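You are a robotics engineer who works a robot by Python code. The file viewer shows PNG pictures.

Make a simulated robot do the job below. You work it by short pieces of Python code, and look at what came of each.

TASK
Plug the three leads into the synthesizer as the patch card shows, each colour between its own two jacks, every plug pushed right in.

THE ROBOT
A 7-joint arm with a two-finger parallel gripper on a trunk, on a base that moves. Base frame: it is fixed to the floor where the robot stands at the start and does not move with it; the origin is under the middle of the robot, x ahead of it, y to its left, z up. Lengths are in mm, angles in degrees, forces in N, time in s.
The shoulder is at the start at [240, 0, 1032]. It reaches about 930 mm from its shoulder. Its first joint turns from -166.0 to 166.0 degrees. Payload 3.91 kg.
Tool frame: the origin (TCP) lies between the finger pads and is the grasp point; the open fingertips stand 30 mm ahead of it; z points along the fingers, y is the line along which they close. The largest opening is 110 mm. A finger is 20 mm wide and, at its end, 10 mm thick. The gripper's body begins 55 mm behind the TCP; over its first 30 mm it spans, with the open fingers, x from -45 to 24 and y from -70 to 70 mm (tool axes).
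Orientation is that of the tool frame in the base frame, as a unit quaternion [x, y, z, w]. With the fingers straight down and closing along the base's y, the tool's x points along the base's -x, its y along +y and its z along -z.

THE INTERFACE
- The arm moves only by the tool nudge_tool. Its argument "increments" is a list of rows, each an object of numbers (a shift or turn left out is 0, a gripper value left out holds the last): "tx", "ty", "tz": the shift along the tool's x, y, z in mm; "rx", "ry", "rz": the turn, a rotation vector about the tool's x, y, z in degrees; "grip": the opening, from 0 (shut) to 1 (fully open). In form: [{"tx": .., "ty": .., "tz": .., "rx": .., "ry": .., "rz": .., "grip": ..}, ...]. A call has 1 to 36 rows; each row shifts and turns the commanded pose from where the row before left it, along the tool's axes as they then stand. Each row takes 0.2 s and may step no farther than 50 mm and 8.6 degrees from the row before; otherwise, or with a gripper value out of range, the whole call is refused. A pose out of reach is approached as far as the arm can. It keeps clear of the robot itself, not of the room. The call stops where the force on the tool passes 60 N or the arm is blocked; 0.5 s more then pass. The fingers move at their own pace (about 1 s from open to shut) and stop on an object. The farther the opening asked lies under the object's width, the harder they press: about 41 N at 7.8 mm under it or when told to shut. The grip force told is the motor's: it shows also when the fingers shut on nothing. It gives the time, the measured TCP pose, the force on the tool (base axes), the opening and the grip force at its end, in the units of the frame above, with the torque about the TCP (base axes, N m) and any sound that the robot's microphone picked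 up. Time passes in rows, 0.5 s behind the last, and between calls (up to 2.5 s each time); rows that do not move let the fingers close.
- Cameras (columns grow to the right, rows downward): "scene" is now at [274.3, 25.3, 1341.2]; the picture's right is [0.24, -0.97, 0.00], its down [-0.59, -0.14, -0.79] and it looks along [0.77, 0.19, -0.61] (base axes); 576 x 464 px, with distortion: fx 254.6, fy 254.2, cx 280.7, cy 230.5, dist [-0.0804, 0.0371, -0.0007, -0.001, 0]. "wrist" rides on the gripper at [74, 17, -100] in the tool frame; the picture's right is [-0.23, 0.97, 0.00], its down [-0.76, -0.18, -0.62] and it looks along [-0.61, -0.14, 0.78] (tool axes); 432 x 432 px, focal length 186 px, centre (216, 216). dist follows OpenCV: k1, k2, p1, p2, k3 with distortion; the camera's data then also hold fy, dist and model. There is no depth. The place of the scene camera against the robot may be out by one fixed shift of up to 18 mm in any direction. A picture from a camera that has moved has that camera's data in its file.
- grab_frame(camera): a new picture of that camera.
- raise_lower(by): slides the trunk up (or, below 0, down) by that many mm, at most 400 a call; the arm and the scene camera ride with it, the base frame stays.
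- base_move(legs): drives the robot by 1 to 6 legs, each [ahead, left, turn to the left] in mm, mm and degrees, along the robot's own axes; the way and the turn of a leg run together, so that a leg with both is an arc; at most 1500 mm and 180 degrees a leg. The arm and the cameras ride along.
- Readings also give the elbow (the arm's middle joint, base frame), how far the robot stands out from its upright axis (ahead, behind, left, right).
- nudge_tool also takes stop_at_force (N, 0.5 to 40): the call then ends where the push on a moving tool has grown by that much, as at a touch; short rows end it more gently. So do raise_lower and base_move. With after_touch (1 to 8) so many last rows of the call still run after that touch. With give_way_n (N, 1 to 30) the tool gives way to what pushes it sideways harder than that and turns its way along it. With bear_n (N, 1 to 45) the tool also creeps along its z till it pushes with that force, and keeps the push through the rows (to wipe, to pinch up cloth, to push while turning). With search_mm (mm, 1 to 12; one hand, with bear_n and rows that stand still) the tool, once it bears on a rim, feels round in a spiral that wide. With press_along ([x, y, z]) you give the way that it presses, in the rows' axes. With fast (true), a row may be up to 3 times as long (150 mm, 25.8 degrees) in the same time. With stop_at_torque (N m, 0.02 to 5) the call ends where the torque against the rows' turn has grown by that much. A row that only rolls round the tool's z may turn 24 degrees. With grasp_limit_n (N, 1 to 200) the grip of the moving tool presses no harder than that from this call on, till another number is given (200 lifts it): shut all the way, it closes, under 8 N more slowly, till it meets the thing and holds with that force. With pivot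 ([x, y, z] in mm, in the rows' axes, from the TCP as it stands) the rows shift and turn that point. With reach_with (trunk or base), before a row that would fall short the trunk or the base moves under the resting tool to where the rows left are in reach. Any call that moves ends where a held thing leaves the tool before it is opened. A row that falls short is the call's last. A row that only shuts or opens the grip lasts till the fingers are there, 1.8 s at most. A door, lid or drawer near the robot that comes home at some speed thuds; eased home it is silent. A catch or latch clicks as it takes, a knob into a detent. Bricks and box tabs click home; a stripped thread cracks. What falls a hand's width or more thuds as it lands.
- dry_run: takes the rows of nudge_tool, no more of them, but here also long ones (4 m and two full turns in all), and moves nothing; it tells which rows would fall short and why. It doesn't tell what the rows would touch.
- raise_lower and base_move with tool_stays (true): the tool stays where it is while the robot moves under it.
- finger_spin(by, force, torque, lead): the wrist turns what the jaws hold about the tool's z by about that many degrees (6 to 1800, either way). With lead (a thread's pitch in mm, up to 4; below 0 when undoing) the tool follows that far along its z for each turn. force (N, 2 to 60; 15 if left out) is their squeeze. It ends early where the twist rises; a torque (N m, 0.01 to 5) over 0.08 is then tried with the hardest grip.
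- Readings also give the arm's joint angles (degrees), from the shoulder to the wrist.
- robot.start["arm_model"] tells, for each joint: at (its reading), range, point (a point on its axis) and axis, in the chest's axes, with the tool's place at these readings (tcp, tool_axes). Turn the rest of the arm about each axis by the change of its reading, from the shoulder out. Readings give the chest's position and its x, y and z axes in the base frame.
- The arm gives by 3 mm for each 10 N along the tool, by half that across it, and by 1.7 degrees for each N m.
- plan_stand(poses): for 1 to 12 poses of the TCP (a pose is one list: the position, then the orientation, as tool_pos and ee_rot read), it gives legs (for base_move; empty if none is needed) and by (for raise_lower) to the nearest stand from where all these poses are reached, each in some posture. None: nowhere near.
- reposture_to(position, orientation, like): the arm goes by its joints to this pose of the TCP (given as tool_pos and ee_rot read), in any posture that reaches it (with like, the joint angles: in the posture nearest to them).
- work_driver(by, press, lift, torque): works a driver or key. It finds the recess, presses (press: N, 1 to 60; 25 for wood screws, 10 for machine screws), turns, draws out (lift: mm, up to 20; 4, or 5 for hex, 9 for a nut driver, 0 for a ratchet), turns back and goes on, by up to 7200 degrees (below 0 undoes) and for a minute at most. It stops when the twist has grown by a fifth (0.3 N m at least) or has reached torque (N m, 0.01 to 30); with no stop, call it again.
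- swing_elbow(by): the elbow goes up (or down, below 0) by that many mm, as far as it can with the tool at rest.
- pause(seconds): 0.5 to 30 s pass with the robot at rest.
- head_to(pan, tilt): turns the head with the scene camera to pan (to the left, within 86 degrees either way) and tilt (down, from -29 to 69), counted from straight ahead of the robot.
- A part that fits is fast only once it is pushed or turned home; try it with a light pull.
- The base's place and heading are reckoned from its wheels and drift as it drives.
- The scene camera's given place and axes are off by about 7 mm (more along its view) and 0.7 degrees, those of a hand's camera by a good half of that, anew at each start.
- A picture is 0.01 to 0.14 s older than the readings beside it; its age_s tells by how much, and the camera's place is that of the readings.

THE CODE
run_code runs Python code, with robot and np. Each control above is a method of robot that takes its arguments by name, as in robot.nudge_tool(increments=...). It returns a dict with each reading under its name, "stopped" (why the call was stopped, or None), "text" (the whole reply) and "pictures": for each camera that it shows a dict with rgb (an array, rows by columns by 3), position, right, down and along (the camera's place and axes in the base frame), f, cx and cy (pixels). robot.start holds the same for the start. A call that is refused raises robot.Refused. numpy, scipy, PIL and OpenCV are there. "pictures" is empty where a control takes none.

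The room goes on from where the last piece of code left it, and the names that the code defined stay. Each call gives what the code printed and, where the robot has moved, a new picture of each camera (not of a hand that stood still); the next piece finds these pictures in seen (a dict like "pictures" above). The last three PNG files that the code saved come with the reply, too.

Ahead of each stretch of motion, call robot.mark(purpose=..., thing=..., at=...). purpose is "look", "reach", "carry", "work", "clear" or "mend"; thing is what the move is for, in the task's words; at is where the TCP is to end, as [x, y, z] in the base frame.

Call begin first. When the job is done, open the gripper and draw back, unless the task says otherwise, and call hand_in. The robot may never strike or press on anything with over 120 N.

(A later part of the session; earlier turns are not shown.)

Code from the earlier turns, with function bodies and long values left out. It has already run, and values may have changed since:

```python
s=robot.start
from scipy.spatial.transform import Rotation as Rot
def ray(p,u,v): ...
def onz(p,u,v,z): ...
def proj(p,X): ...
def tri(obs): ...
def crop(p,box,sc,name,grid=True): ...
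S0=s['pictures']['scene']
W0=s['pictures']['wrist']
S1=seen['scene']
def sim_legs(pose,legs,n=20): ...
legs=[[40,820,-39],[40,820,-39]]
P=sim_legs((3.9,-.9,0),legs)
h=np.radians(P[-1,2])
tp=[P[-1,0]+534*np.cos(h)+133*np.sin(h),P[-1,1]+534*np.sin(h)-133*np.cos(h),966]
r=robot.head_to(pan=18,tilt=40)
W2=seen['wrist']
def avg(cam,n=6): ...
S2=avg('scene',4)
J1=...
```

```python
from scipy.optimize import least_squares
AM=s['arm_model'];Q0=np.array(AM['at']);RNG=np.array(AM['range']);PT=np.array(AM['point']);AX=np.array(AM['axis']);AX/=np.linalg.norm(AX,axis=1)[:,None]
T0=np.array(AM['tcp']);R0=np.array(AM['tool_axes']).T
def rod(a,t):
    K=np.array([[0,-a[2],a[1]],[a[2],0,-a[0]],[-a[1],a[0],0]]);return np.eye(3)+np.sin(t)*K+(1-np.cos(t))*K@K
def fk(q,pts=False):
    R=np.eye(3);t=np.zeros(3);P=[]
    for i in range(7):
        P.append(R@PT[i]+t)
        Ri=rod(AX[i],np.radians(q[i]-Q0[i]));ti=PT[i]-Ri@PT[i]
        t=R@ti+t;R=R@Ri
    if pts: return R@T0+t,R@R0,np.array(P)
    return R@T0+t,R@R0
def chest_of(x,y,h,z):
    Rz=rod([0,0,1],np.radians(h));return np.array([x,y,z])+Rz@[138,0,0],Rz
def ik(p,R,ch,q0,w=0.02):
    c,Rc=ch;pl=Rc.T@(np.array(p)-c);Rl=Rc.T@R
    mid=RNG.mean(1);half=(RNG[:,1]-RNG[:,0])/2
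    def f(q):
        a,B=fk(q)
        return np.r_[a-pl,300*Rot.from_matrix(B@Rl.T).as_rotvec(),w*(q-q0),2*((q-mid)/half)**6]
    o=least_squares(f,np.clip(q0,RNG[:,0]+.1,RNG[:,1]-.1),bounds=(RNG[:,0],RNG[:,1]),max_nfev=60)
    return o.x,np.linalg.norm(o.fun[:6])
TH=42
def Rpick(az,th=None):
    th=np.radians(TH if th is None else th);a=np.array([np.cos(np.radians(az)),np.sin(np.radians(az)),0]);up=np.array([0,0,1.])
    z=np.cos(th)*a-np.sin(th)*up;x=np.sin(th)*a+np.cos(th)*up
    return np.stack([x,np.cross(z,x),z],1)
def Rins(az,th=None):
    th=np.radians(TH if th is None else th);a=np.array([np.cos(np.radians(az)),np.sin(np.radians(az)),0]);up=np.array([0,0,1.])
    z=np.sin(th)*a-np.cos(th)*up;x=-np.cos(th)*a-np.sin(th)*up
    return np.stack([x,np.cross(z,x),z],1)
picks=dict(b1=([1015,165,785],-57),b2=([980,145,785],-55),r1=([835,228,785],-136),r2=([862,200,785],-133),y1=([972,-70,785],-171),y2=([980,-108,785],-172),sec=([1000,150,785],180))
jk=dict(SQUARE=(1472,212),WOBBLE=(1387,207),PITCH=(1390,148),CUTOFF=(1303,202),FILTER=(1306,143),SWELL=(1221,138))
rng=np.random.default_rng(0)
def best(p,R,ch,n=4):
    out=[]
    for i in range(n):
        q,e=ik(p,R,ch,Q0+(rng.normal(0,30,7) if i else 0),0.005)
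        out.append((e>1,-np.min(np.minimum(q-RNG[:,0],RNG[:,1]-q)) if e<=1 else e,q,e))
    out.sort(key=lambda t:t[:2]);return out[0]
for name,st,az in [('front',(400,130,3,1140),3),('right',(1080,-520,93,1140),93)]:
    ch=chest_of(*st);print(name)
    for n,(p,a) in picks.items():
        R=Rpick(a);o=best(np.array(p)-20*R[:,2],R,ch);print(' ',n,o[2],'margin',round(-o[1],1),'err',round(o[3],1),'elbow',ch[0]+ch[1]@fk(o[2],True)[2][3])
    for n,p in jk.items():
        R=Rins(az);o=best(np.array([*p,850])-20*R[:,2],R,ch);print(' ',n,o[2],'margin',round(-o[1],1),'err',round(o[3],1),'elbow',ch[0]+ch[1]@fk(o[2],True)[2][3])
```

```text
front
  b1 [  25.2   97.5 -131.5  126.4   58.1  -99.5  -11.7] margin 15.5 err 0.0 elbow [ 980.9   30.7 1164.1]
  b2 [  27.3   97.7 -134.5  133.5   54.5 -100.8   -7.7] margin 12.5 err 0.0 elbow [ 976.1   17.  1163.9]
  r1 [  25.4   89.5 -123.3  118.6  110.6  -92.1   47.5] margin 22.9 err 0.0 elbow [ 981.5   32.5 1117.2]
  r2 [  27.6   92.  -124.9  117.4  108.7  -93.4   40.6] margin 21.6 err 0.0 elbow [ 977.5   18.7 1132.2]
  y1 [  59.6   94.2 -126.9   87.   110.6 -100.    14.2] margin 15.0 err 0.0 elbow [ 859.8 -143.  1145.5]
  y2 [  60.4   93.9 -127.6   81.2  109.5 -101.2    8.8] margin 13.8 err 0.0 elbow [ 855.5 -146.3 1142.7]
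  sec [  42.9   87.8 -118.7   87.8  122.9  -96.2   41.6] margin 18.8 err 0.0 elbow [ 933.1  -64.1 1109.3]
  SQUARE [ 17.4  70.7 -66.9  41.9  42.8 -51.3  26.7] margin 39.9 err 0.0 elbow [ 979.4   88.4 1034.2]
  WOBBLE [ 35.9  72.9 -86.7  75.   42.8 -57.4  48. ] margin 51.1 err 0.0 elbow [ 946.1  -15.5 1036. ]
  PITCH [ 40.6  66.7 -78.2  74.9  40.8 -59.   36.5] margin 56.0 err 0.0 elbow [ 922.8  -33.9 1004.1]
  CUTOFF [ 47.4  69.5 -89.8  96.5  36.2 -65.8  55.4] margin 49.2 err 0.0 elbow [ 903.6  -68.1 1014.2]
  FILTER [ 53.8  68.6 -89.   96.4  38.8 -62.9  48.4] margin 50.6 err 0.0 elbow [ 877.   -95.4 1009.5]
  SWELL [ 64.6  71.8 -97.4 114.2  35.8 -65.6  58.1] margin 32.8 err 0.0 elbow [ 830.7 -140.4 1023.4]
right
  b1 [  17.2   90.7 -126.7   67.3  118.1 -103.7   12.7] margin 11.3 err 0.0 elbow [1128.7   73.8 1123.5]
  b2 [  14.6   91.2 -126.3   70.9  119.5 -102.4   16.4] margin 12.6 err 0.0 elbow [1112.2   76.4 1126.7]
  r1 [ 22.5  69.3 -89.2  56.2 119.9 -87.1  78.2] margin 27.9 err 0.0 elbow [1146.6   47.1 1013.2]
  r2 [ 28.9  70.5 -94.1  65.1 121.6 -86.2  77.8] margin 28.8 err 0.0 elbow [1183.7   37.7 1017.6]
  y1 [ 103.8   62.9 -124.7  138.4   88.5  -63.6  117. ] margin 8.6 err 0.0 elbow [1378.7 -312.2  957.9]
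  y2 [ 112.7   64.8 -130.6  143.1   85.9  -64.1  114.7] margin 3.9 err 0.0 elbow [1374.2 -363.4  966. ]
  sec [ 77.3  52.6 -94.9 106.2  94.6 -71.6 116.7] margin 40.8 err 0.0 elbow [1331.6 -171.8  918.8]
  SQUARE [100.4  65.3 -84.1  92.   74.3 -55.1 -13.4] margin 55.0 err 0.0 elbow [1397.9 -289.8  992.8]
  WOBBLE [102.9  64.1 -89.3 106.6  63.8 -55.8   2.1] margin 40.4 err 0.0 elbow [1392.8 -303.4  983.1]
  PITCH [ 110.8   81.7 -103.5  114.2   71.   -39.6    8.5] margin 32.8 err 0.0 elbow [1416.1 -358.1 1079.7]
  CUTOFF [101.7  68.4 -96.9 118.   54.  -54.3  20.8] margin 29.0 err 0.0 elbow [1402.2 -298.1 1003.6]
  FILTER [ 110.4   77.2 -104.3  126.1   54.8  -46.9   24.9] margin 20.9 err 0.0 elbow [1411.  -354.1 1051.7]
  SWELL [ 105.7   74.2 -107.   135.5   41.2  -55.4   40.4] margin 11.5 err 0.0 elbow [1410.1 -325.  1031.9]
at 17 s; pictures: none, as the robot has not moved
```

```python
def leg_to(a,b):
    t=b[2]-a[2];d=np.array(b[:2],float)-a[:2];hm=np.radians(a[2]+t/2)
    k=1 if abs(t)<1e-3 else np.radians(t/2)/np.sin(np.radians(t/2))
    return [float(k*(d[0]*np.cos(hm)+d[1]*np.sin(hm))),float(k*(-d[0]*np.sin(hm)+d[1]*np.cos(hm))),float(t)]
W=[(1036.3,1143.2,-79.9),(400,860,-42),(255,480,-14),(375,130,3)]
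legs=[leg_to(W[i],W[i+1]) for i in range(3)]
P=sim_legs(W[0],legs);print(legs,P[-1],np.min(np.hypot(P[:,0]-712,P[:,1]-490)))
robot.mark(purpose="reach",thing="the leads",at=[915,25,966])
r=robot.base_move(legs=legs);print(r['text'])
r=robot.head_to(pan=5,tilt=48)
```

```text
[[-62.531327481943684, -706.5769583369822, 37.900000000000006], [50.876547884910245, -407.6377057507592, 28.0], [153.55619738993917, -338.1260958138666, 17.0]] [375. 130.   3.] 447.18329450714964
time: 29.5
tool_pos: [897.8, 17.4, 965.9]
ee_rot: [-0.027, 1.0, 0.001, 0.0]
wrist_force: [0.6, 0.2, -0.1]
wrist_torque: [-0.01, 0.01, -0.01]
grip_width: 110.0
gripper_force: 0.1
joint angles: [90.8, 96.5, -67.8, 132.3, 110.1, -101.6, 44.9]
elbow: [634.9, -219.6, 1086.9]
trunk travel left (down, up): [-547.0, 135.0]
robot x, y, heading: [352.0, 123.7, 3.0]
stands out: [591.0, 340.0, 340.0, 427.0]
chest position: [492.4, 130.4, 1033.0]
chest axes: [[0.9987, 0.0519, 0.0002], [-0.0519, 0.9987, -0.0003], [-0.0002, 0.0003, 1.0]]
head pan, tilt: [18.0, 40.0]
at 31 s; pictures: scene, wrist
```

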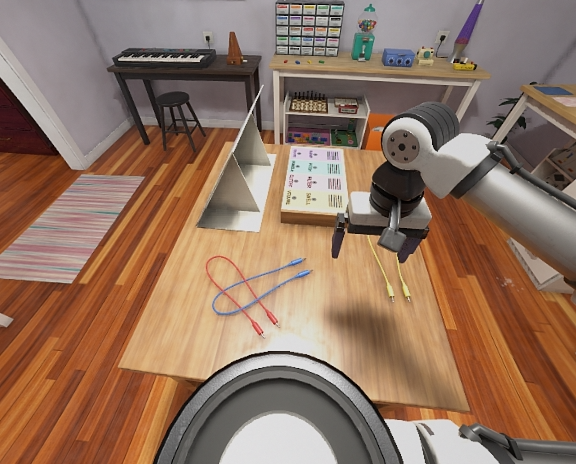

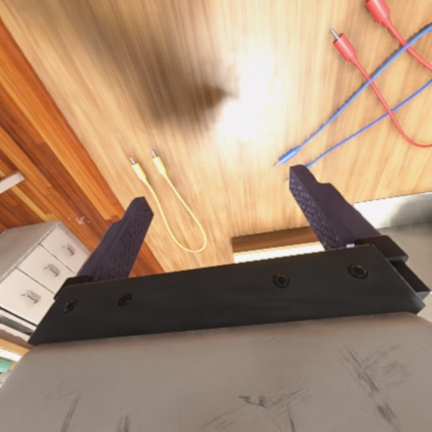

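```python
S3=avg('scene',4);W3=avg('wrist',4)
crop(W3,(262,0,432,180),6,'a.png')
crop(S3,(195,240,325,345),9,'b.png')
im=crop(S3,(270,135,360,232),11,'c.png')
```

```text
at 31 s; pictures: a.png, b.png, c.png
```

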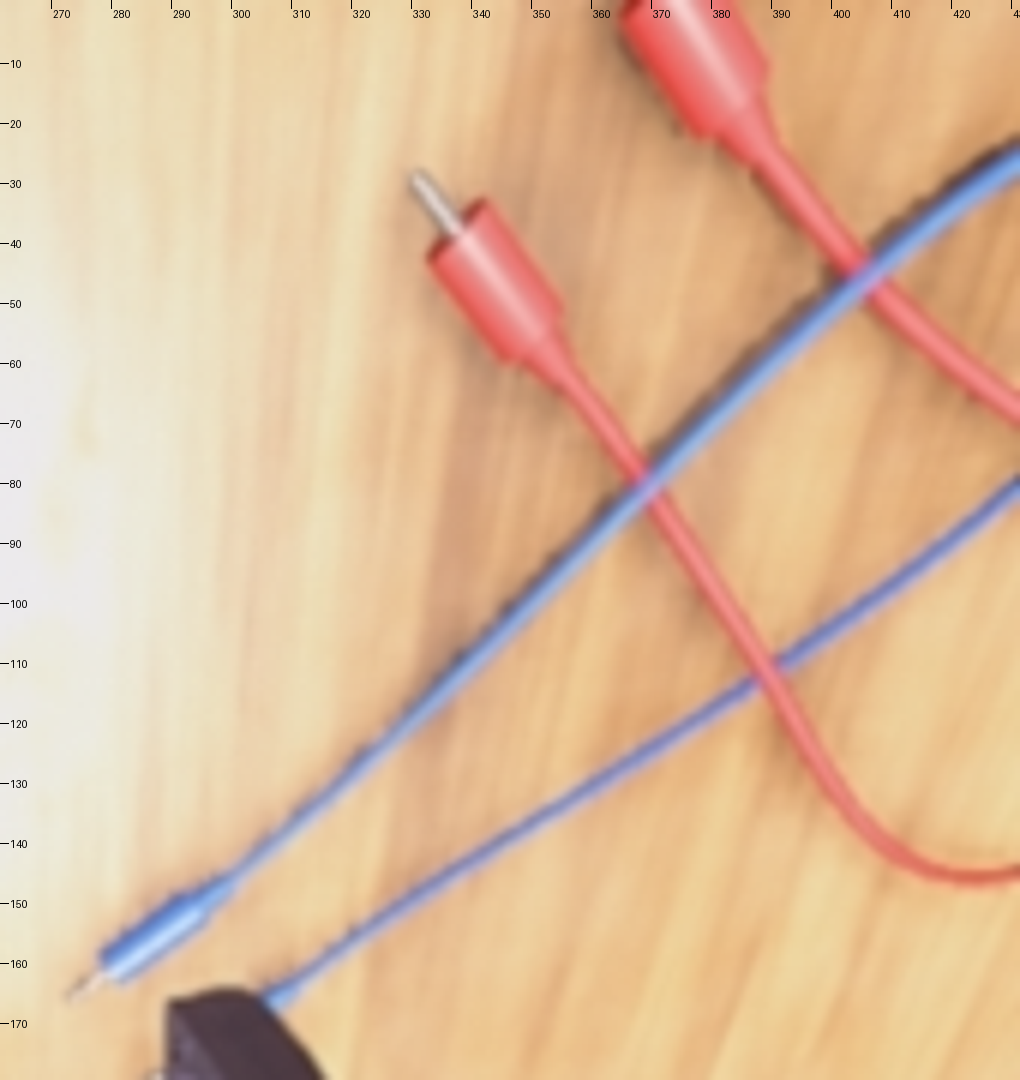

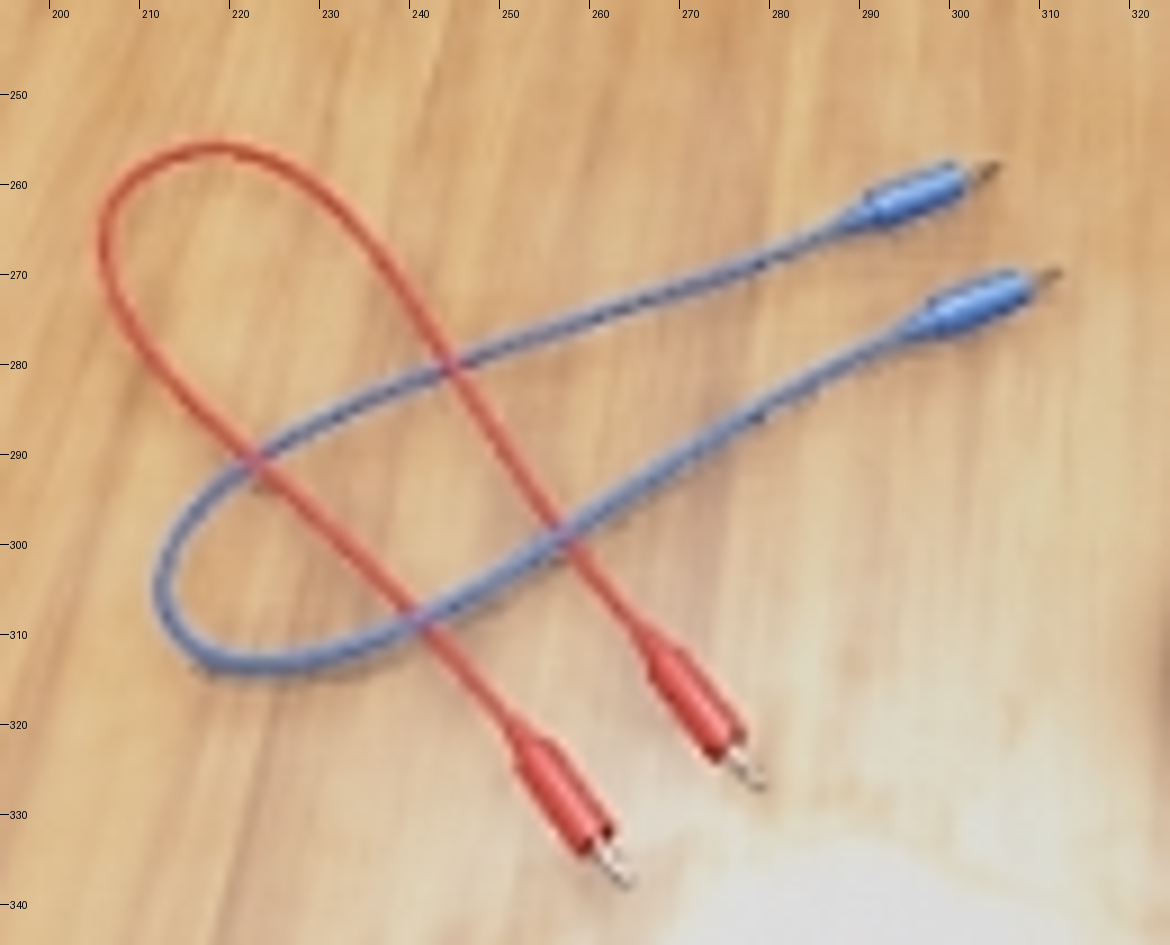

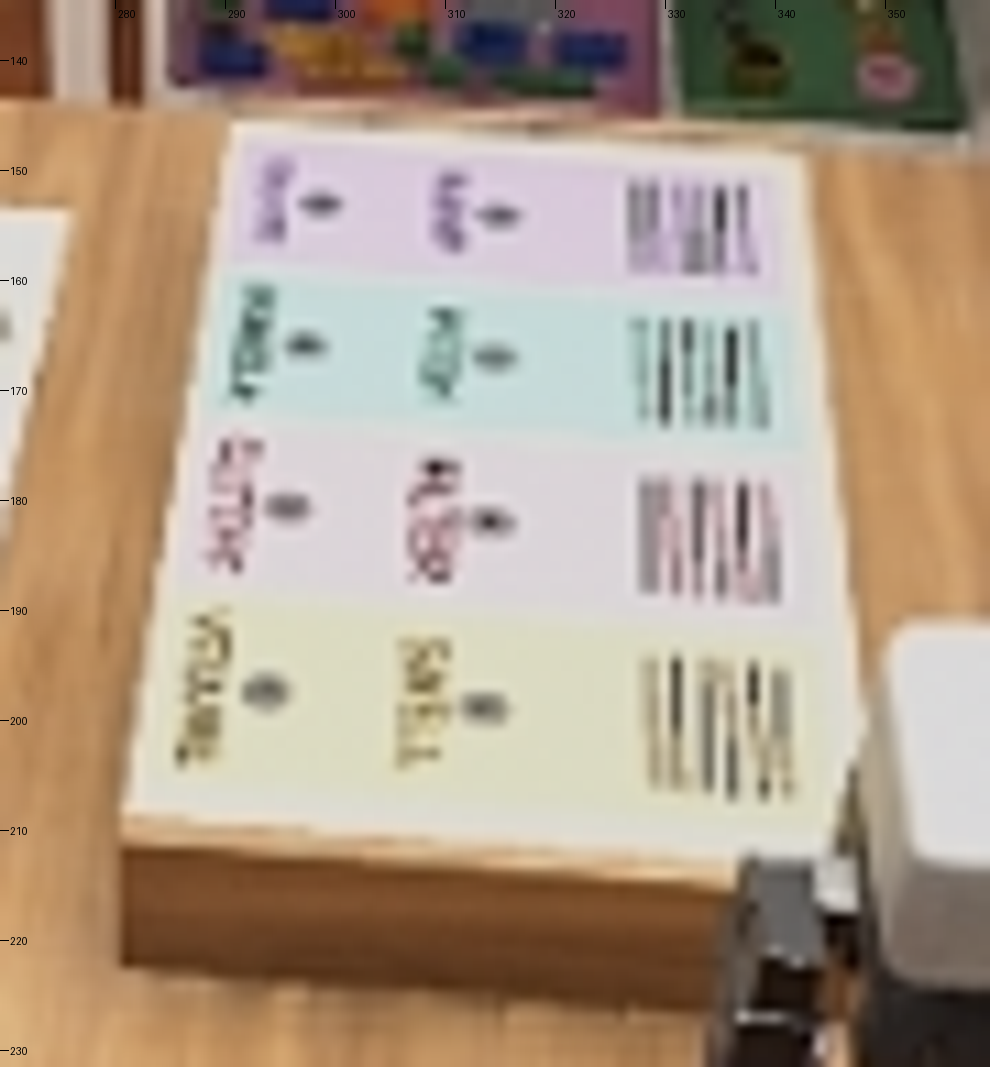

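```python
crop(S3,(365,235,425,315),10,'a.png');crop(W3,(115,135,225,265),8,'b.png')
print('r2 tip',tri([(S3,279,327),(W3,330.5,28.5)]))
print('b2 tip',tri([(S3,312.3,269.6),(W3,272.5,165.5)]))
print('cross',tri([(S3,256.7,299),(W3,369.3,80)]))
print('cross',tri([(S3,240.7,308.7),(W3,405,46)]))
print('cross',tri([(S3,244.5,280.2),(W3,389,111.5)]))
print('S0-S3 r2 tip',tri([(S3,279,327),(S0,278.5,256)]))
print('S0-S3 cross',tri([(S3,256.7,299),(S0,264.7,242)]))
print('S1-S3 r2 tip',tri([(S3,279,327),(S1,379.3,269.7)]))
J3=dict(SQUARE=(298.6,153),RAMP=(314.8,154.1),WOBBLE=(297.3,165.9),PITCH=(314.4,167),CUTOFF=(295.7,180.6),FILTER=(314.1,181.9),VOLUME=(293.7,197.4),SWELL=(313.5,199))
for n in J3: print(n,tri([(S3,*J3[n]),(S1,*J1[n])]))
```

```text
r2 tip (array([818.8, 169.5, 772.3]), [array([2.8, 3.9]), array([6.6, 6.1])])
b2 tip (array([982.1, 108.1, 760.8]), [array([1.7, 4.1]), array([3.8, 5.2])])
cross (array([880.4, 234. , 762.5]), [array([1.7, 4.2]), array([4.7, 6.4])])
cross (array([851.5, 266.1, 761.9]), [array([1.7, 4.1]), array([4.8, 6.7])])
cross (array([927.2, 276.4, 759.6]), [array([1.1, 4.2]), array([3.6, 6.3])])
S0-S3 r2 tip (array([811. , 168.3, 818.3]), [array([ 3. , -0.5]), array([-2. ,  0.2])])
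S0-S3 cross (array([864.9, 226. , 817.8]), [array([ 2.2, -0.3]), array([-1.5,  0.1])])
S1-S3 r2 tip (array([812.5, 173.2, 809.9]), [array([ 0.7, -0. ]), array([-0.5, -0.2])])
SQUARE (array([1365.3,  194.6,  873.9]), [array([-1.5,  0.5]), array([ 1.4, -0.1])])
RAMP (array([1362.6,  141. ,  875.7]), [array([-1.4,  0.6]), array([ 1.4, -0.2])])
WOBBLE (array([1296.8,  191.8,  869.5]), [array([-1.4,  0.4]), array([ 1.3, -0. ])])
PITCH (array([1295.3,  137.7,  871.6]), [array([-1.2,  0.4]), array([ 1.1, -0.1])])
CUTOFF (array([1226.1,  188.8,  865.9]), [array([-1.2,  0.3]), array([1.1, 0. ])])
FILTER (array([1223.7,  134.3,  868.7]), [array([-1.1,  0.3]), array([ 1., -0.])])
VOLUME (array([1156.5,  186.2,  860.8]), [array([-1. ,  0.2]), array([0.8, 0.1])])
SWELL (array([1154.9,  130.9,  863. ]), [array([-0.8,  0.2]), array([0.7, 0. ])])
at 31 s; pictures: a.png, b.png
```

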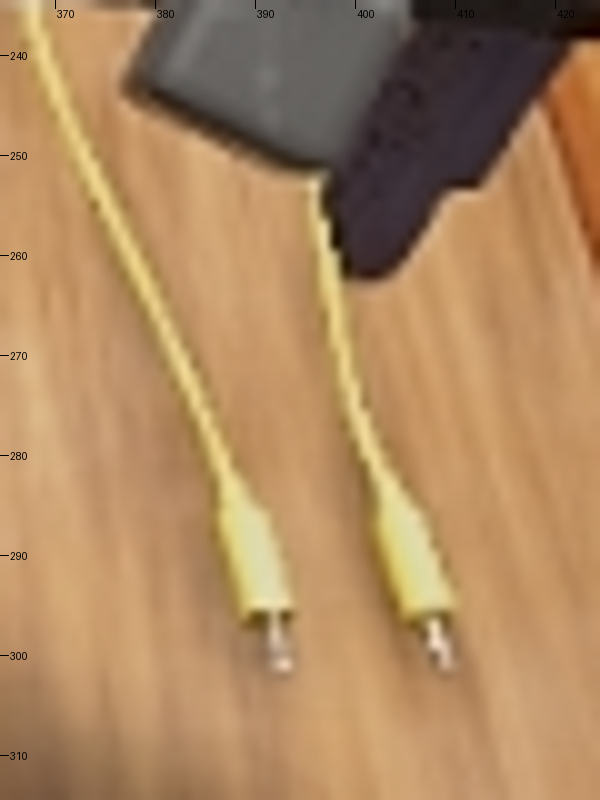

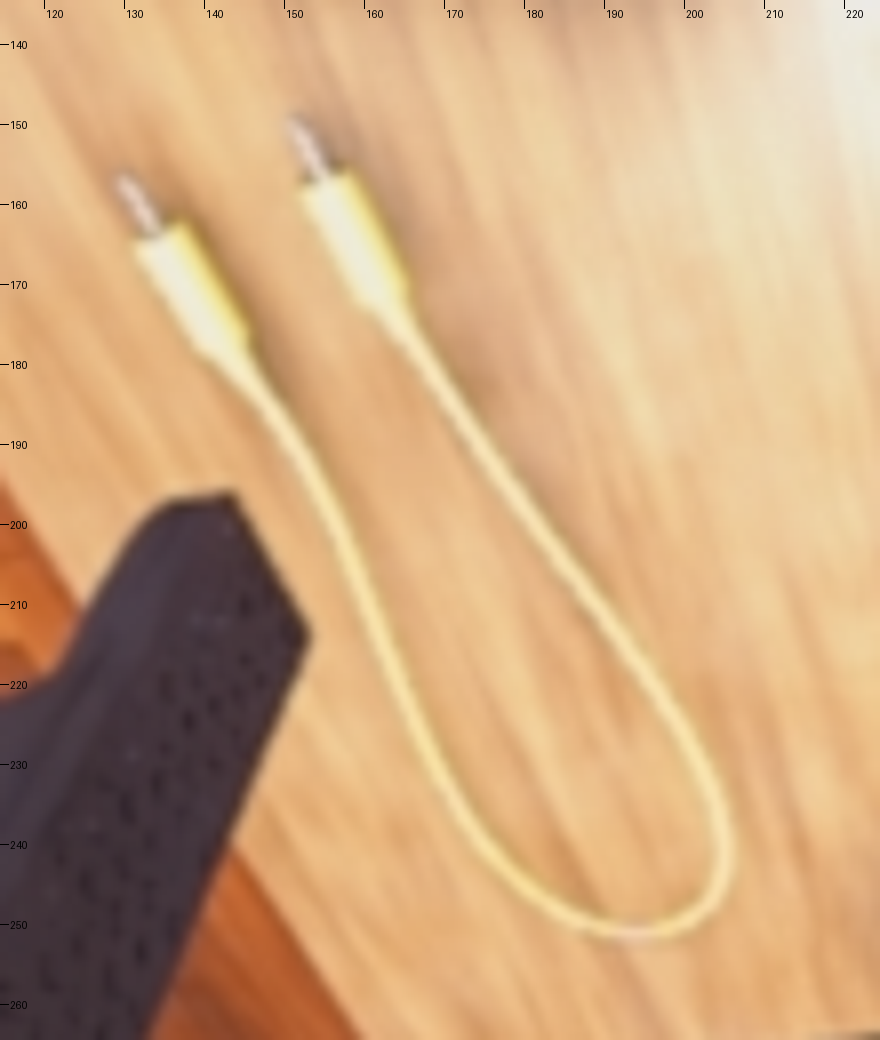

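```python
from scipy.spatial.transform import Slerp
from scipy.interpolate import PchipInterpolator
last=r
def pose(r=None):
    r=r or last
    return np.array(r['tool_pos'],float),Rot.from_quat(r['ee_rot']).as_matrix()
def plan(wps,start=None,v=38,w=7.0,grip=None,minrows=2,ease=True):
    p0,Rr=start or pose()
    Ps=[p0]+[np.array(a,float) for a,b in wps];Rs=[Rr]+[b for a,b in wps]
    d=[max(np.linalg.norm(Ps[i+1]-Ps[i])/v,np.degrees(Rot.from_matrix(Rs[i].T@Rs[i+1]).magnitude())/w,1e-3) for i in range(len(wps))]
    T=np.r_[0,np.cumsum(d)];sl=Slerp(T,Rot.from_matrix(Rs));ip=PchipInterpolator(T,np.array(Ps))
    n=max(minrows,int(np.ceil(T[-1]))+(1 if ease else 0))
    while True:
        wt=np.ones(n)
        if ease and n>2: wt[0]=wt[-1]=.5
        ts=np.minimum(np.cumsum(wt)/wt.sum()*T[-1],T[-1]);rows=[];pp,RR=p0,Rr;ok=True;path=[]
        for t in ts:
            p=ip(t);R=sl(t).as_matrix();a=RR.T@(p-pp);b=np.degrees(Rot.from_matrix(RR.T@R).as_rotvec())
            ok&=np.linalg.norm(a)<49 and np.linalg.norm(b)<8.4
            row=dict(zip(['tx','ty','tz','rx','ry','rz'],[round(float(x),3) for x in np.r_[a,b]]))
            if grip is not None: row['grip']=grip/110
            rows.append(row);pp,RR=p,R;path.append((p,R))
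        if ok: break
        n+=1
    plan.path=path
    return rows
LOG=[]
def run(rows,**kw):
    global last
    last=robot.nudge_tool(increments=rows,**kw);LOG.append(last)
    p,R=pose()
    print('pos',p,'z',np.round(R[:,2],3).tolist(),'F',last['wrist_force'],'T',last['wrist_torque'],'grip',last['grip_width'],last['gripper_force'],'q',last['joint angles'],'stopped',last['stopped'])
    return last
def qpath(path,dz=0,dx=0):
    q=np.array(last['joint angles']);ch=(np.array(last['chest position'])+[dx,0,dz],np.array(last['chest axes']).T)
    for i,(p,R) in enumerate(path):
        q,e=ik(p,R,ch,q,0.05)
        if i%3==0 or i==len(path)-1: print(i,q,round(e,1),ch[0]+ch[1]@fk(q,True)[2][3])
for rr,pp in [(s,W0),(r,W3)]:
    p,R=pose(rr);print(R.T@(pp['position']-p),np.round(R.T@np.stack([pp['right'],pp['down'],pp['along']],1),4).tolist())
for z in (770,790,810): print(z,onz(W3,272.5,165.5,z),onz(W3,286,155.5,z),onz(W3,299,146.5,z),onz(S3,312.3,269.6,z),onz(S3,303,273.2,z),onz(S3,294.5,276.7,z))
Rb=Rpick(-56)
rows=plan([([925,105,925],Rpick(-95,62)),([935,150,890],Rb)])
print(len(rows));qpath(plan.path,100)
print(robot.dry_run(increments=rows)['text'])
```

```text
[  72.8   17.8 -100. ] [[-0.2298, -0.762, -0.6053], [0.9731, -0.1789, -0.1444], [0.0018, -0.6224, 0.7828]]
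[  74.3   16.2 -101.3] [[-0.2299, -0.7605, -0.6073], [0.9733, -0.1778, -0.1456], [0.0028, -0.6245, 0.7811]]
770 [966.5  99.1 770. ] [953.  120.5 770. ] [941.9 139.8 770. ] [988.  113.7 770. ] [973.9 136.6 770. ] [960.6 156.9 770. ]
790 [956.8  94.4 790. ] [944.3 114.3 790. ] [933.9 132.3 790. ] [974.6 114.8 790. ] [961.  136.8 790. ] [948.1 156.5 790. ]
810 [947.2  89.7 810. ] [935.5 108.1 810. ] [925.9 124.9 810. ] [961.2 115.9 810. ] [948.1 137.1 810. ] [935.7 156.  810. ]
20
0 [ 91.4  92.9 -84.3 136.6  96.3 -92.9  42.2] 0.0 [ 637.8 -223.1 1154.9]
3 [ 82.9  99.9 -89.  135.2  97.7 -92.   29.6] 0.0 [ 689.5 -207.7 1195.7]
6 [ 73.9 103.5 -93.4 134.3  96.8 -93.6  17.5] 0.0 [ 740.4 -184.7 1215. ]
9 [ 65.  105.6 -97.8 133.7  94.4 -95.5   5.6] 0.0 [ 786.7 -155.9 1225.2]
12 [  56.4  107.  -102.5  133.7   90.8  -97.    -6.4] 0.0 [ 826.6 -122.7 1231. ]
15 [  46.1  108.9 -109.7  137.    80.6  -99.1  -10. ] 0.0 [ 866.8  -76.1 1238.1]
18 [  35.1  109.8 -119.2  139.7   69.  -101.4  -13.1] 0.0 [ 900.9  -21.8 1238.6]
19 [  33.1  109.9 -121.   140.1   67.  -101.7  -13.6] 0.0 [ 905.8  -11.9 1238.5]
every row is in reach
at 31 s; pictures: scene, wrist
```

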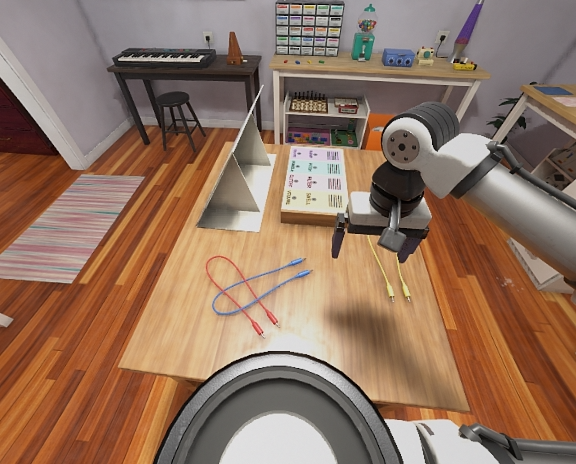

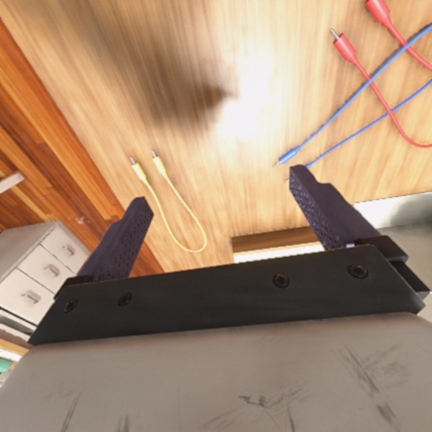

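```python
for dz,dx in ((0,0),(80,0),(80,30)):
    ch=chest_of(352+dx,124,3,1033+dz);print(dz,dx)
    for n,(p,a) in picks.items():
        R=Rpick(a);o=best(np.array(p)+[-30,-25,0]-20*R[:,2],R,ch,2);print(' ',n,o[2],'margin',round(-o[1],1),'err',round(o[3],1),'elbow',ch[0]+ch[1]@fk(o[2],True)[2][3])
    for n in ('SQUARE','PITCH','SWELL'):
        R=Rins(15);o=best(np.array([*jk[n],850])+[-30,-25,0]-20*R[:,2],R,ch,2);print(' ',n,o[2],'margin',round(-o[1],1),'err',round(o[3],1),'elbow',ch[0]+ch[1]@fk(o[2],True)[2][3])
```

```text
0 0
  b1 [  35.   109.5 -118.3  133.3   66.7 -100.9  -21.3] margin 13.7 err 0.0 elbow [ 898.7  -20.  1137.2]
  b2 [  38.7  110.1 -119.3  141.1   63.8 -101.6  -18.5] margin 5.9 err 0.0 elbow [ 887.1  -39.2 1140.6]
  r1 [  31.2  103.1 -114.   125.1  122.7  -96.6   44. ] margin 18.4 err 0.0 elbow [ 916.7   -2.5 1100.8]
  r2 [  33.5  105.6 -115.8  123.5  120.   -98.1   36.3] margin 16.9 err 0.0 elbow [ 908.1  -14.3 1115.3]
  y1 [  60.   107.1 -125.1   88.5  119.6 -104.6    9.2] margin 10.4 err 0.0 elbow [ 804.3 -141.6 1119.5]
  y2 [  60.2  106.5 -127.    82.2  118.3 -105.6    3.5] margin 9.4 err 0.0 elbow [ 803.4 -143.7 1115. ]
  sec [  44.7  100.7 -115.9   90.7  133.2 -101.2   39.6] margin 13.8 err 0.0 elbow [ 877.   -77.2 1084.7]
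  SQUARE [ 19.5  85.2 -79.   35.6  75.3 -50.5   4.3] margin 33.6 err 0.0 elbow [ 944.    67.6 1009.3]
  PITCH [ 42.7  81.5 -80.4  71.   66.8 -55.7  18. ] margin 42.5 err 0.0 elbow [886.5 -64.9 985.6]
  SWELL [ 66.5  78.1 -84.3 112.1  57.6 -64.4  35.7] margin 34.9 err 0.0 elbow [ 778.7 -163.8  962.1]
80 0
  b1 [  29.9  101.2 -128.8  127.7   58.4  -98.5  -16.5] margin 16.5 err 0.0 elbow [ 920.8   -1.  1161.5]
  b2 [  32.9  101.5 -131.3  135.    54.4  -99.9  -13.3] margin 12.0 err 0.0 elbow [ 912.6  -19.  1162. ]
  r1 [  28.4   94.3 -122.1  120.   113.1  -93.3   43.9] margin 21.7 err 0.0 elbow [ 928.     8.6 1121. ]
  r2 [  30.5   96.5 -123.5  118.4  110.9  -94.8   36.8] margin 20.2 err 0.0 elbow [ 922.4   -3.9 1134.4]
  y1 [  58.5   97.3 -127.1   83.5  112.9 -101.8   10. ] margin 13.2 err 0.0 elbow [ 816.7 -144.1 1137.5]
  y2 [  58.9   96.6 -128.2   77.1  111.8 -102.9    4.4] margin 12.1 err 0.0 elbow [ 814.6 -146.2 1132.9]
  sec [  42.7   92.  -119.4   85.7  126.3  -98.    38. ] margin 17.0 err 0.0 elbow [ 886.5  -70.3 1108.2]
  SQUARE [ 17.2  79.7 -81.4  30.3  76.6 -43.4   1.2] margin 28.3 err 0.0 elbow [ 942.6   83.4 1053.8]
  PITCH [ 41.8  71.9 -78.7  68.7  58.7 -52.6  15.6] margin 52.1 err 0.0 elbow [ 879.8  -52.5 1008. ]
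  SWELL [ 67.7  68.2 -89.3 110.2  48.  -61.5  33. ] margin 36.8 err 0.0 elbow [ 764.7 -150.7  979.7]
80 30
  b1 [  28.6  101.8 -130.5  132.1   59.3  -99.5  -11.2] margin 14.9 err 0.0 elbow [ 953.3    6.4 1164.3]
  b2 [  30.7  102.  -133.5  139.1   55.4 -100.8   -7.4] margin 7.9 err 0.0 elbow [ 947.7   -7.2 1164.2]
  r1 [  29.1   92.8 -122.   124.5  112.   -92.3   48.6] margin 22.5 err 0.0 elbow [ 956.7    4.9 1112. ]
  r2 [  31.3   95.6 -123.6  123.1  110.1  -93.6   41.4] margin 21.4 err 0.0 elbow [ 950.7   -8.6 1128.5]
  y1 [  62.8   98.1 -126.5   90.3  111.6 -100.6   12.8] margin 14.4 err 0.0 elbow [ 825.2 -159.8 1143. ]
  y2 [  63.4   97.7 -127.5   84.2  110.4 -101.7    7.2] margin 13.3 err 0.0 elbow [ 821.8 -162.4 1139.8]
  sec [  46.7   91.6 -118.3   92.9  124.5  -96.5   41.7] margin 18.5 err 0.0 elbow [ 901.7  -90.  1106.4]
  SQUARE [ 22.5  67.  -55.9  49.3  46.4 -56.    5.9] margin 47.3 err 0.0 elbow [949.2  51.1 990.4]
  PITCH [ 47.3  74.  -84.7  77.7  58.5 -51.9  22.4] margin 50.0 err 0.0 elbow [ 892.6  -80.7 1017. ]
  SWELL [ 71.   77.2 -97.  116.1  48.7 -55.8  42.5] margin 30.9 err 0.0 elbow [ 783.6 -175.  1029.4]
at 31 s; pictures: none, as the robot has not moved
```

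```python
robot.mark(purpose="reach",thing="the blue lead's first plug",at=[940,130,800])
last=robot.raise_lower(by=80,tool_stays=True)
rows=plan([([925,95,925],Rpick(-95,62))],grip=36)
run(rows)
W4=avg('wrist',4);S4=avg('scene',2)
crop(W4,(0,0,432,432),2.5,'a.png')
```

```text
pos [927.1  94.9 926.7] z [-0.039, -0.468, -0.883] F [-0.1, 0.5, -0.4] T [0.01, -0.02, -0.01] grip 36.4 0.0 q [58.8, 107.8, -98.9, 133.6, 92.6, -99.2, -9.4] stopped None
at 36 s; pictures: scene, wrist, a.png
```

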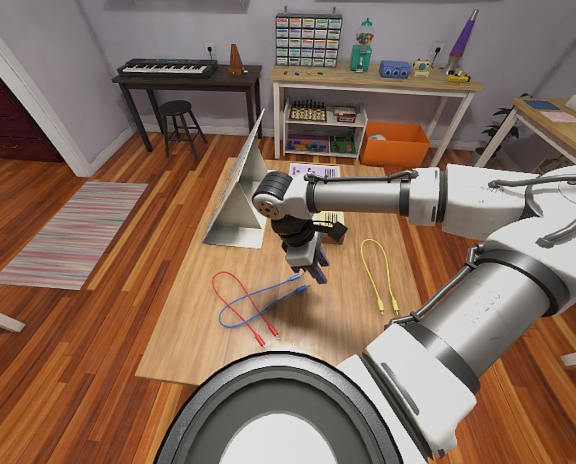

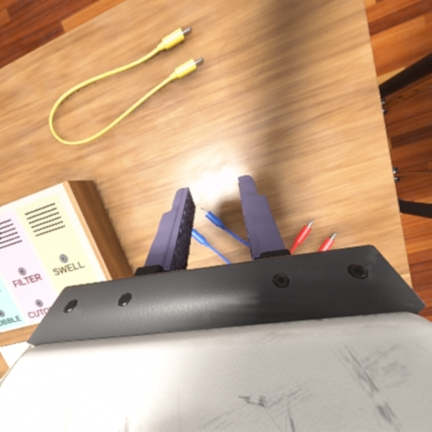

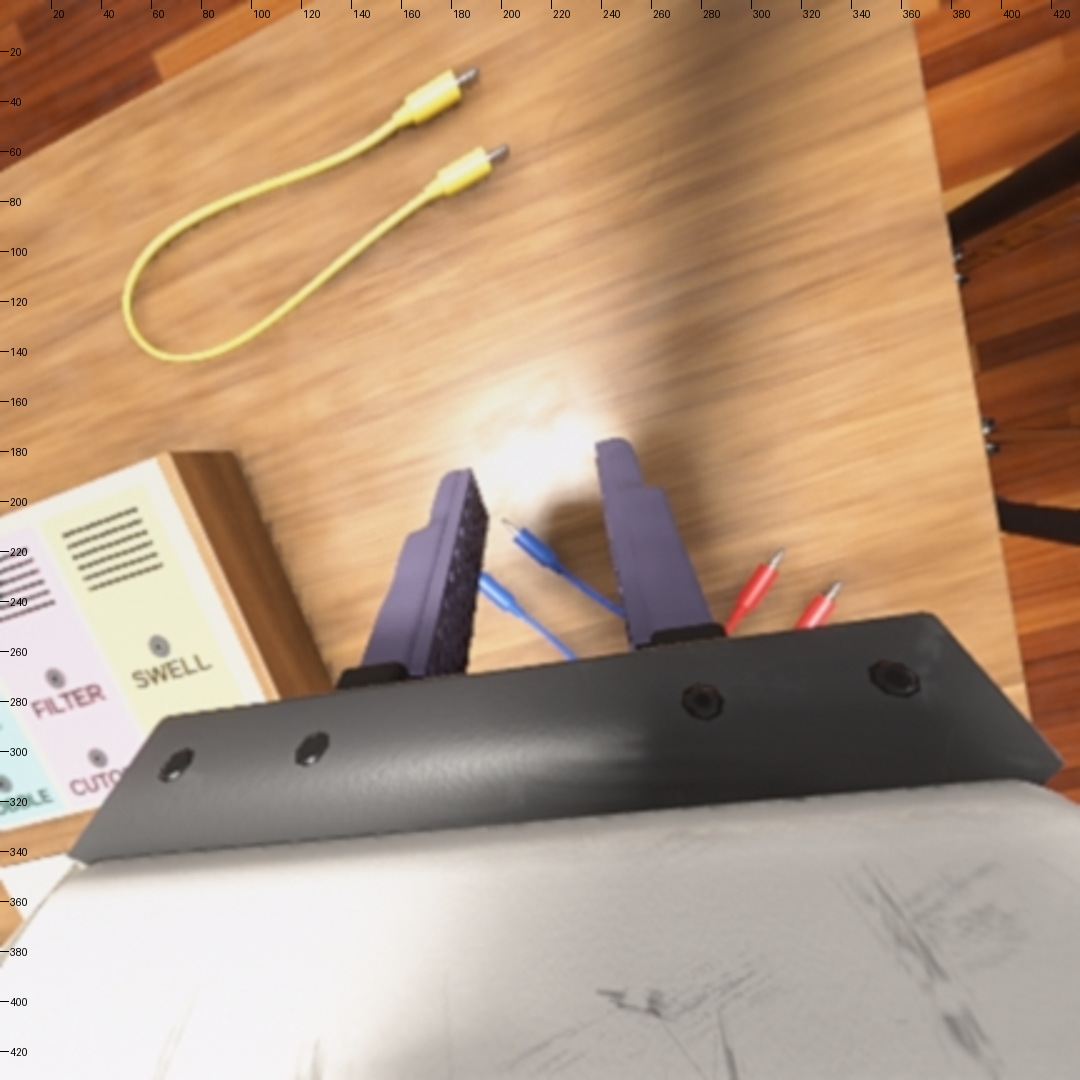

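```python
crop(W4,(145,15,225,90),12,'a.png');crop(W4,(170,165,345,270),7,'b.png');crop(W4,(0,170,140,340),6,'c.png')
print('y1',tri([(W3,151,149),(W4,202.5,59)]))
print('y2',tri([(W3,129.5,156),(W4,190.5,28.5)]))
print('b2',tri([(W3,272.5,165.5),(W4,200.5,207.5)]))
print('r2',tri([(W3,330.5,28.5),(W4,312.5,219)]))
print('syn',tri([(W3,232,237),(W4,93,180)]))
g=robot.grab_frame(camera='wrist');print(g.keys(),g.get('text'))
for i in range(4):
    g=robot.grab_frame(camera='wrist');pp=g['pictures']['wrist'];print(pp['position'].tolist(),pp['along'].tolist(),pp['f'])
```

```text
y1 (array([909.3, -97.8, 750.6]), [array([ 0.3, -0.4]), array([-0.5, -0.5])])
y2 (array([ 914.2, -139.2,  750.3]), [array([ 0.3, -0.4]), array([-0.5, -0.6])])
b2 (array([976.4, 104.6, 748.8]), [array([ 0.3, -0.2]), array([-0.3, -0.2])])
r2 (array([811.7, 169.1, 754.1]), [array([-0.1,  0.1]), array([0. , 0.1])])
syn (array([1136.4,   10.7,  755.4]), [array([ 0.1, -0.1]), array([-0.3, -0.1])])
dict_keys(['stopped', 'text', 'taken', 'pictures']) taken
[907.9, 77.8, 1048.9] [0.1545, 0.1556, -0.9756] 186.3
[907.9, 77.8, 1048.9] [0.1545, 0.1556, -0.9756] 186.3
[907.9, 77.8, 1048.9] [0.1545, 0.1556, -0.9756] 186.3
[907.9, 77.8, 1048.9] [0.1545, 0.1556, -0.9756] 186.3
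at 36 s; pictures: a.png, b.png, c.png
```

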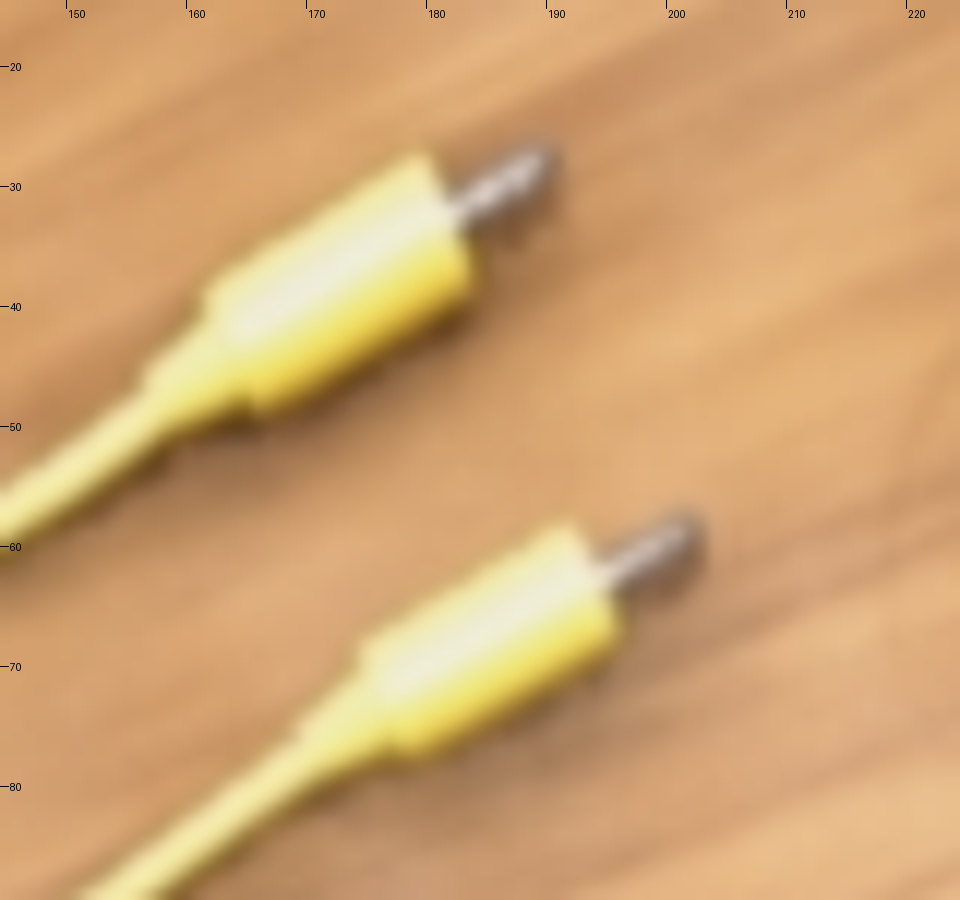

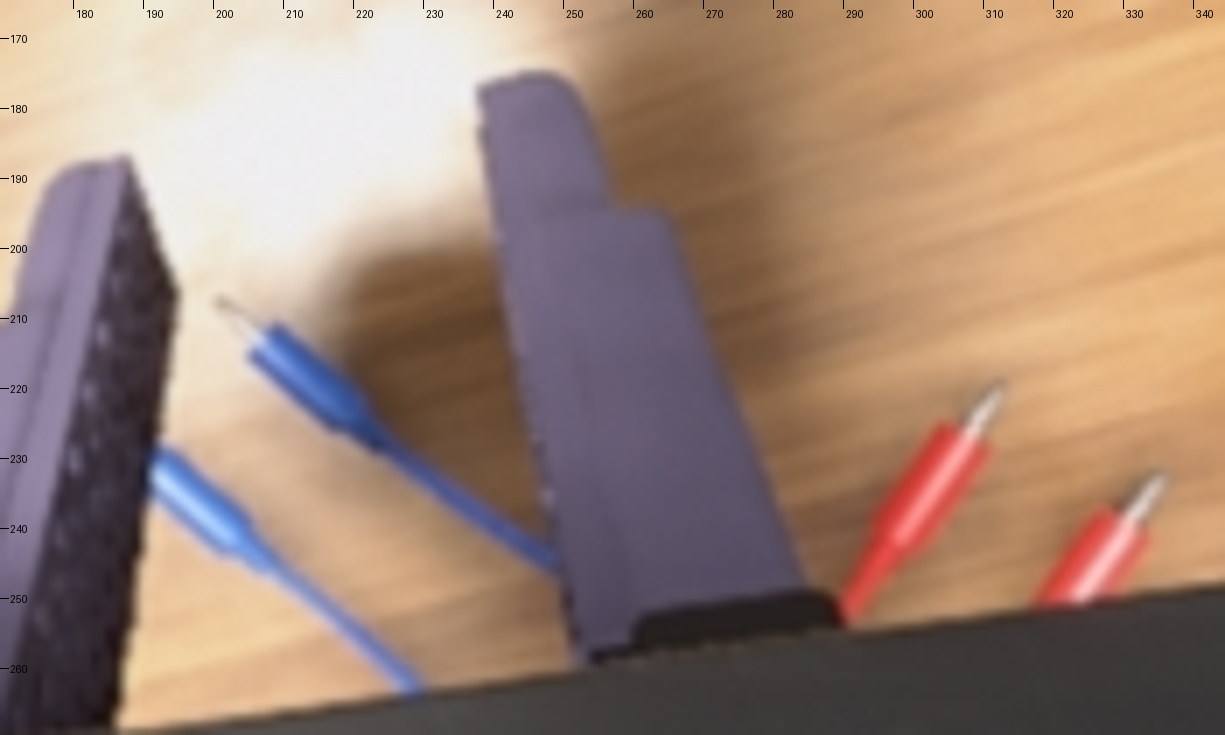

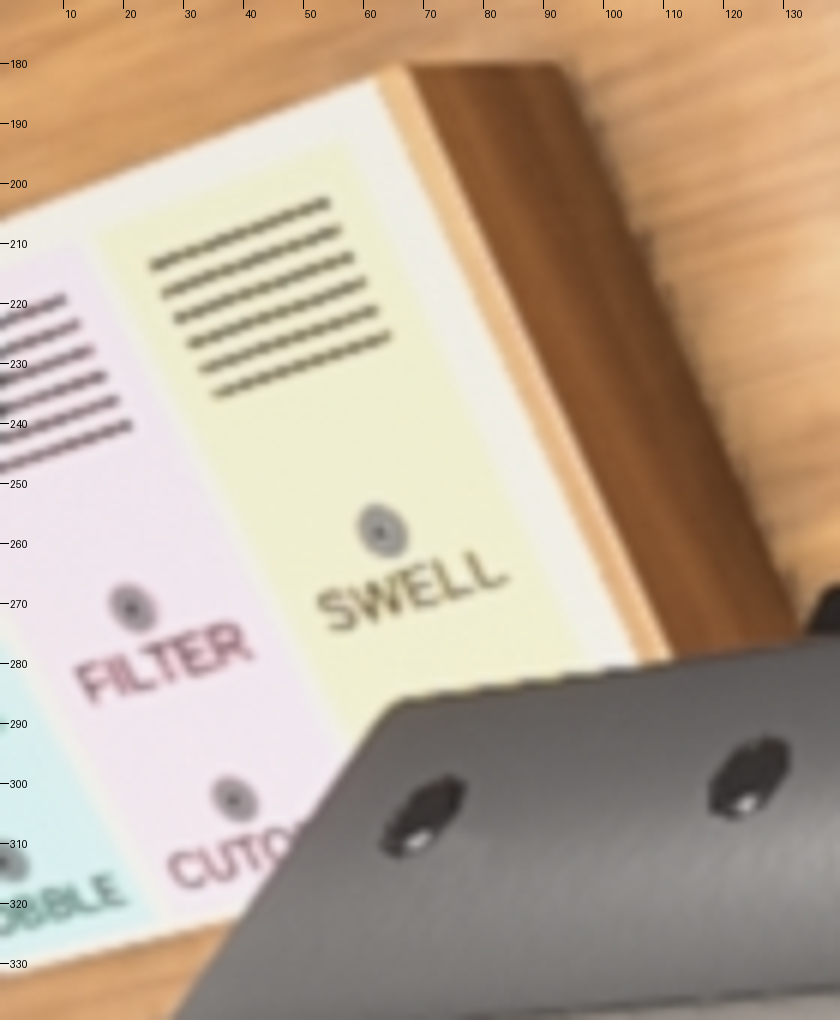

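```python
A=onz(W4,200.5,207.5,752);B=onz(W4,223.5,227.7,752);print(A,B,np.degrees(np.arctan2(*(A-B)[1::-1])))
for n,uv in dict(SWELL=(63,258),FILTER=(21.5,270.7),CUTOFF=(38.5,302.6)).items(): print(n,onz(W4,*uv,802))
Rb=Rpick(-57)
rows=plan([(np.array([960,129,822])-20*Rb[:,2],Rb)],grip=36)
run(rows)
W5=avg('wrist',4);S5=avg('scene',2)
crop(W5,(0,0,432,432),2.5,'a.png')
crop(W5,(150,160,280,280),8,'b.png')
```

```text
[975.4 104.8 752. ] [948.5 147.3 752. ] -57.65539750046746
SWELL [1198.7  117.4  802. ]
FILTER [1282.   119.5  802. ]
CUTOFF [1279.8  179.8  802. ]
pos [951.3 140.9 833.1] z [0.399, -0.626, -0.67] F [0.7, -1.1, -0.8] T [0.02, -0.02, 0.05] grip 36.4 0.0 q [34.0, 103.9, -124.2, 135.3, 61.0, -102.5, -15.3] stopped None
at 38 s; pictures: scene, wrist, a.png, b.png
```

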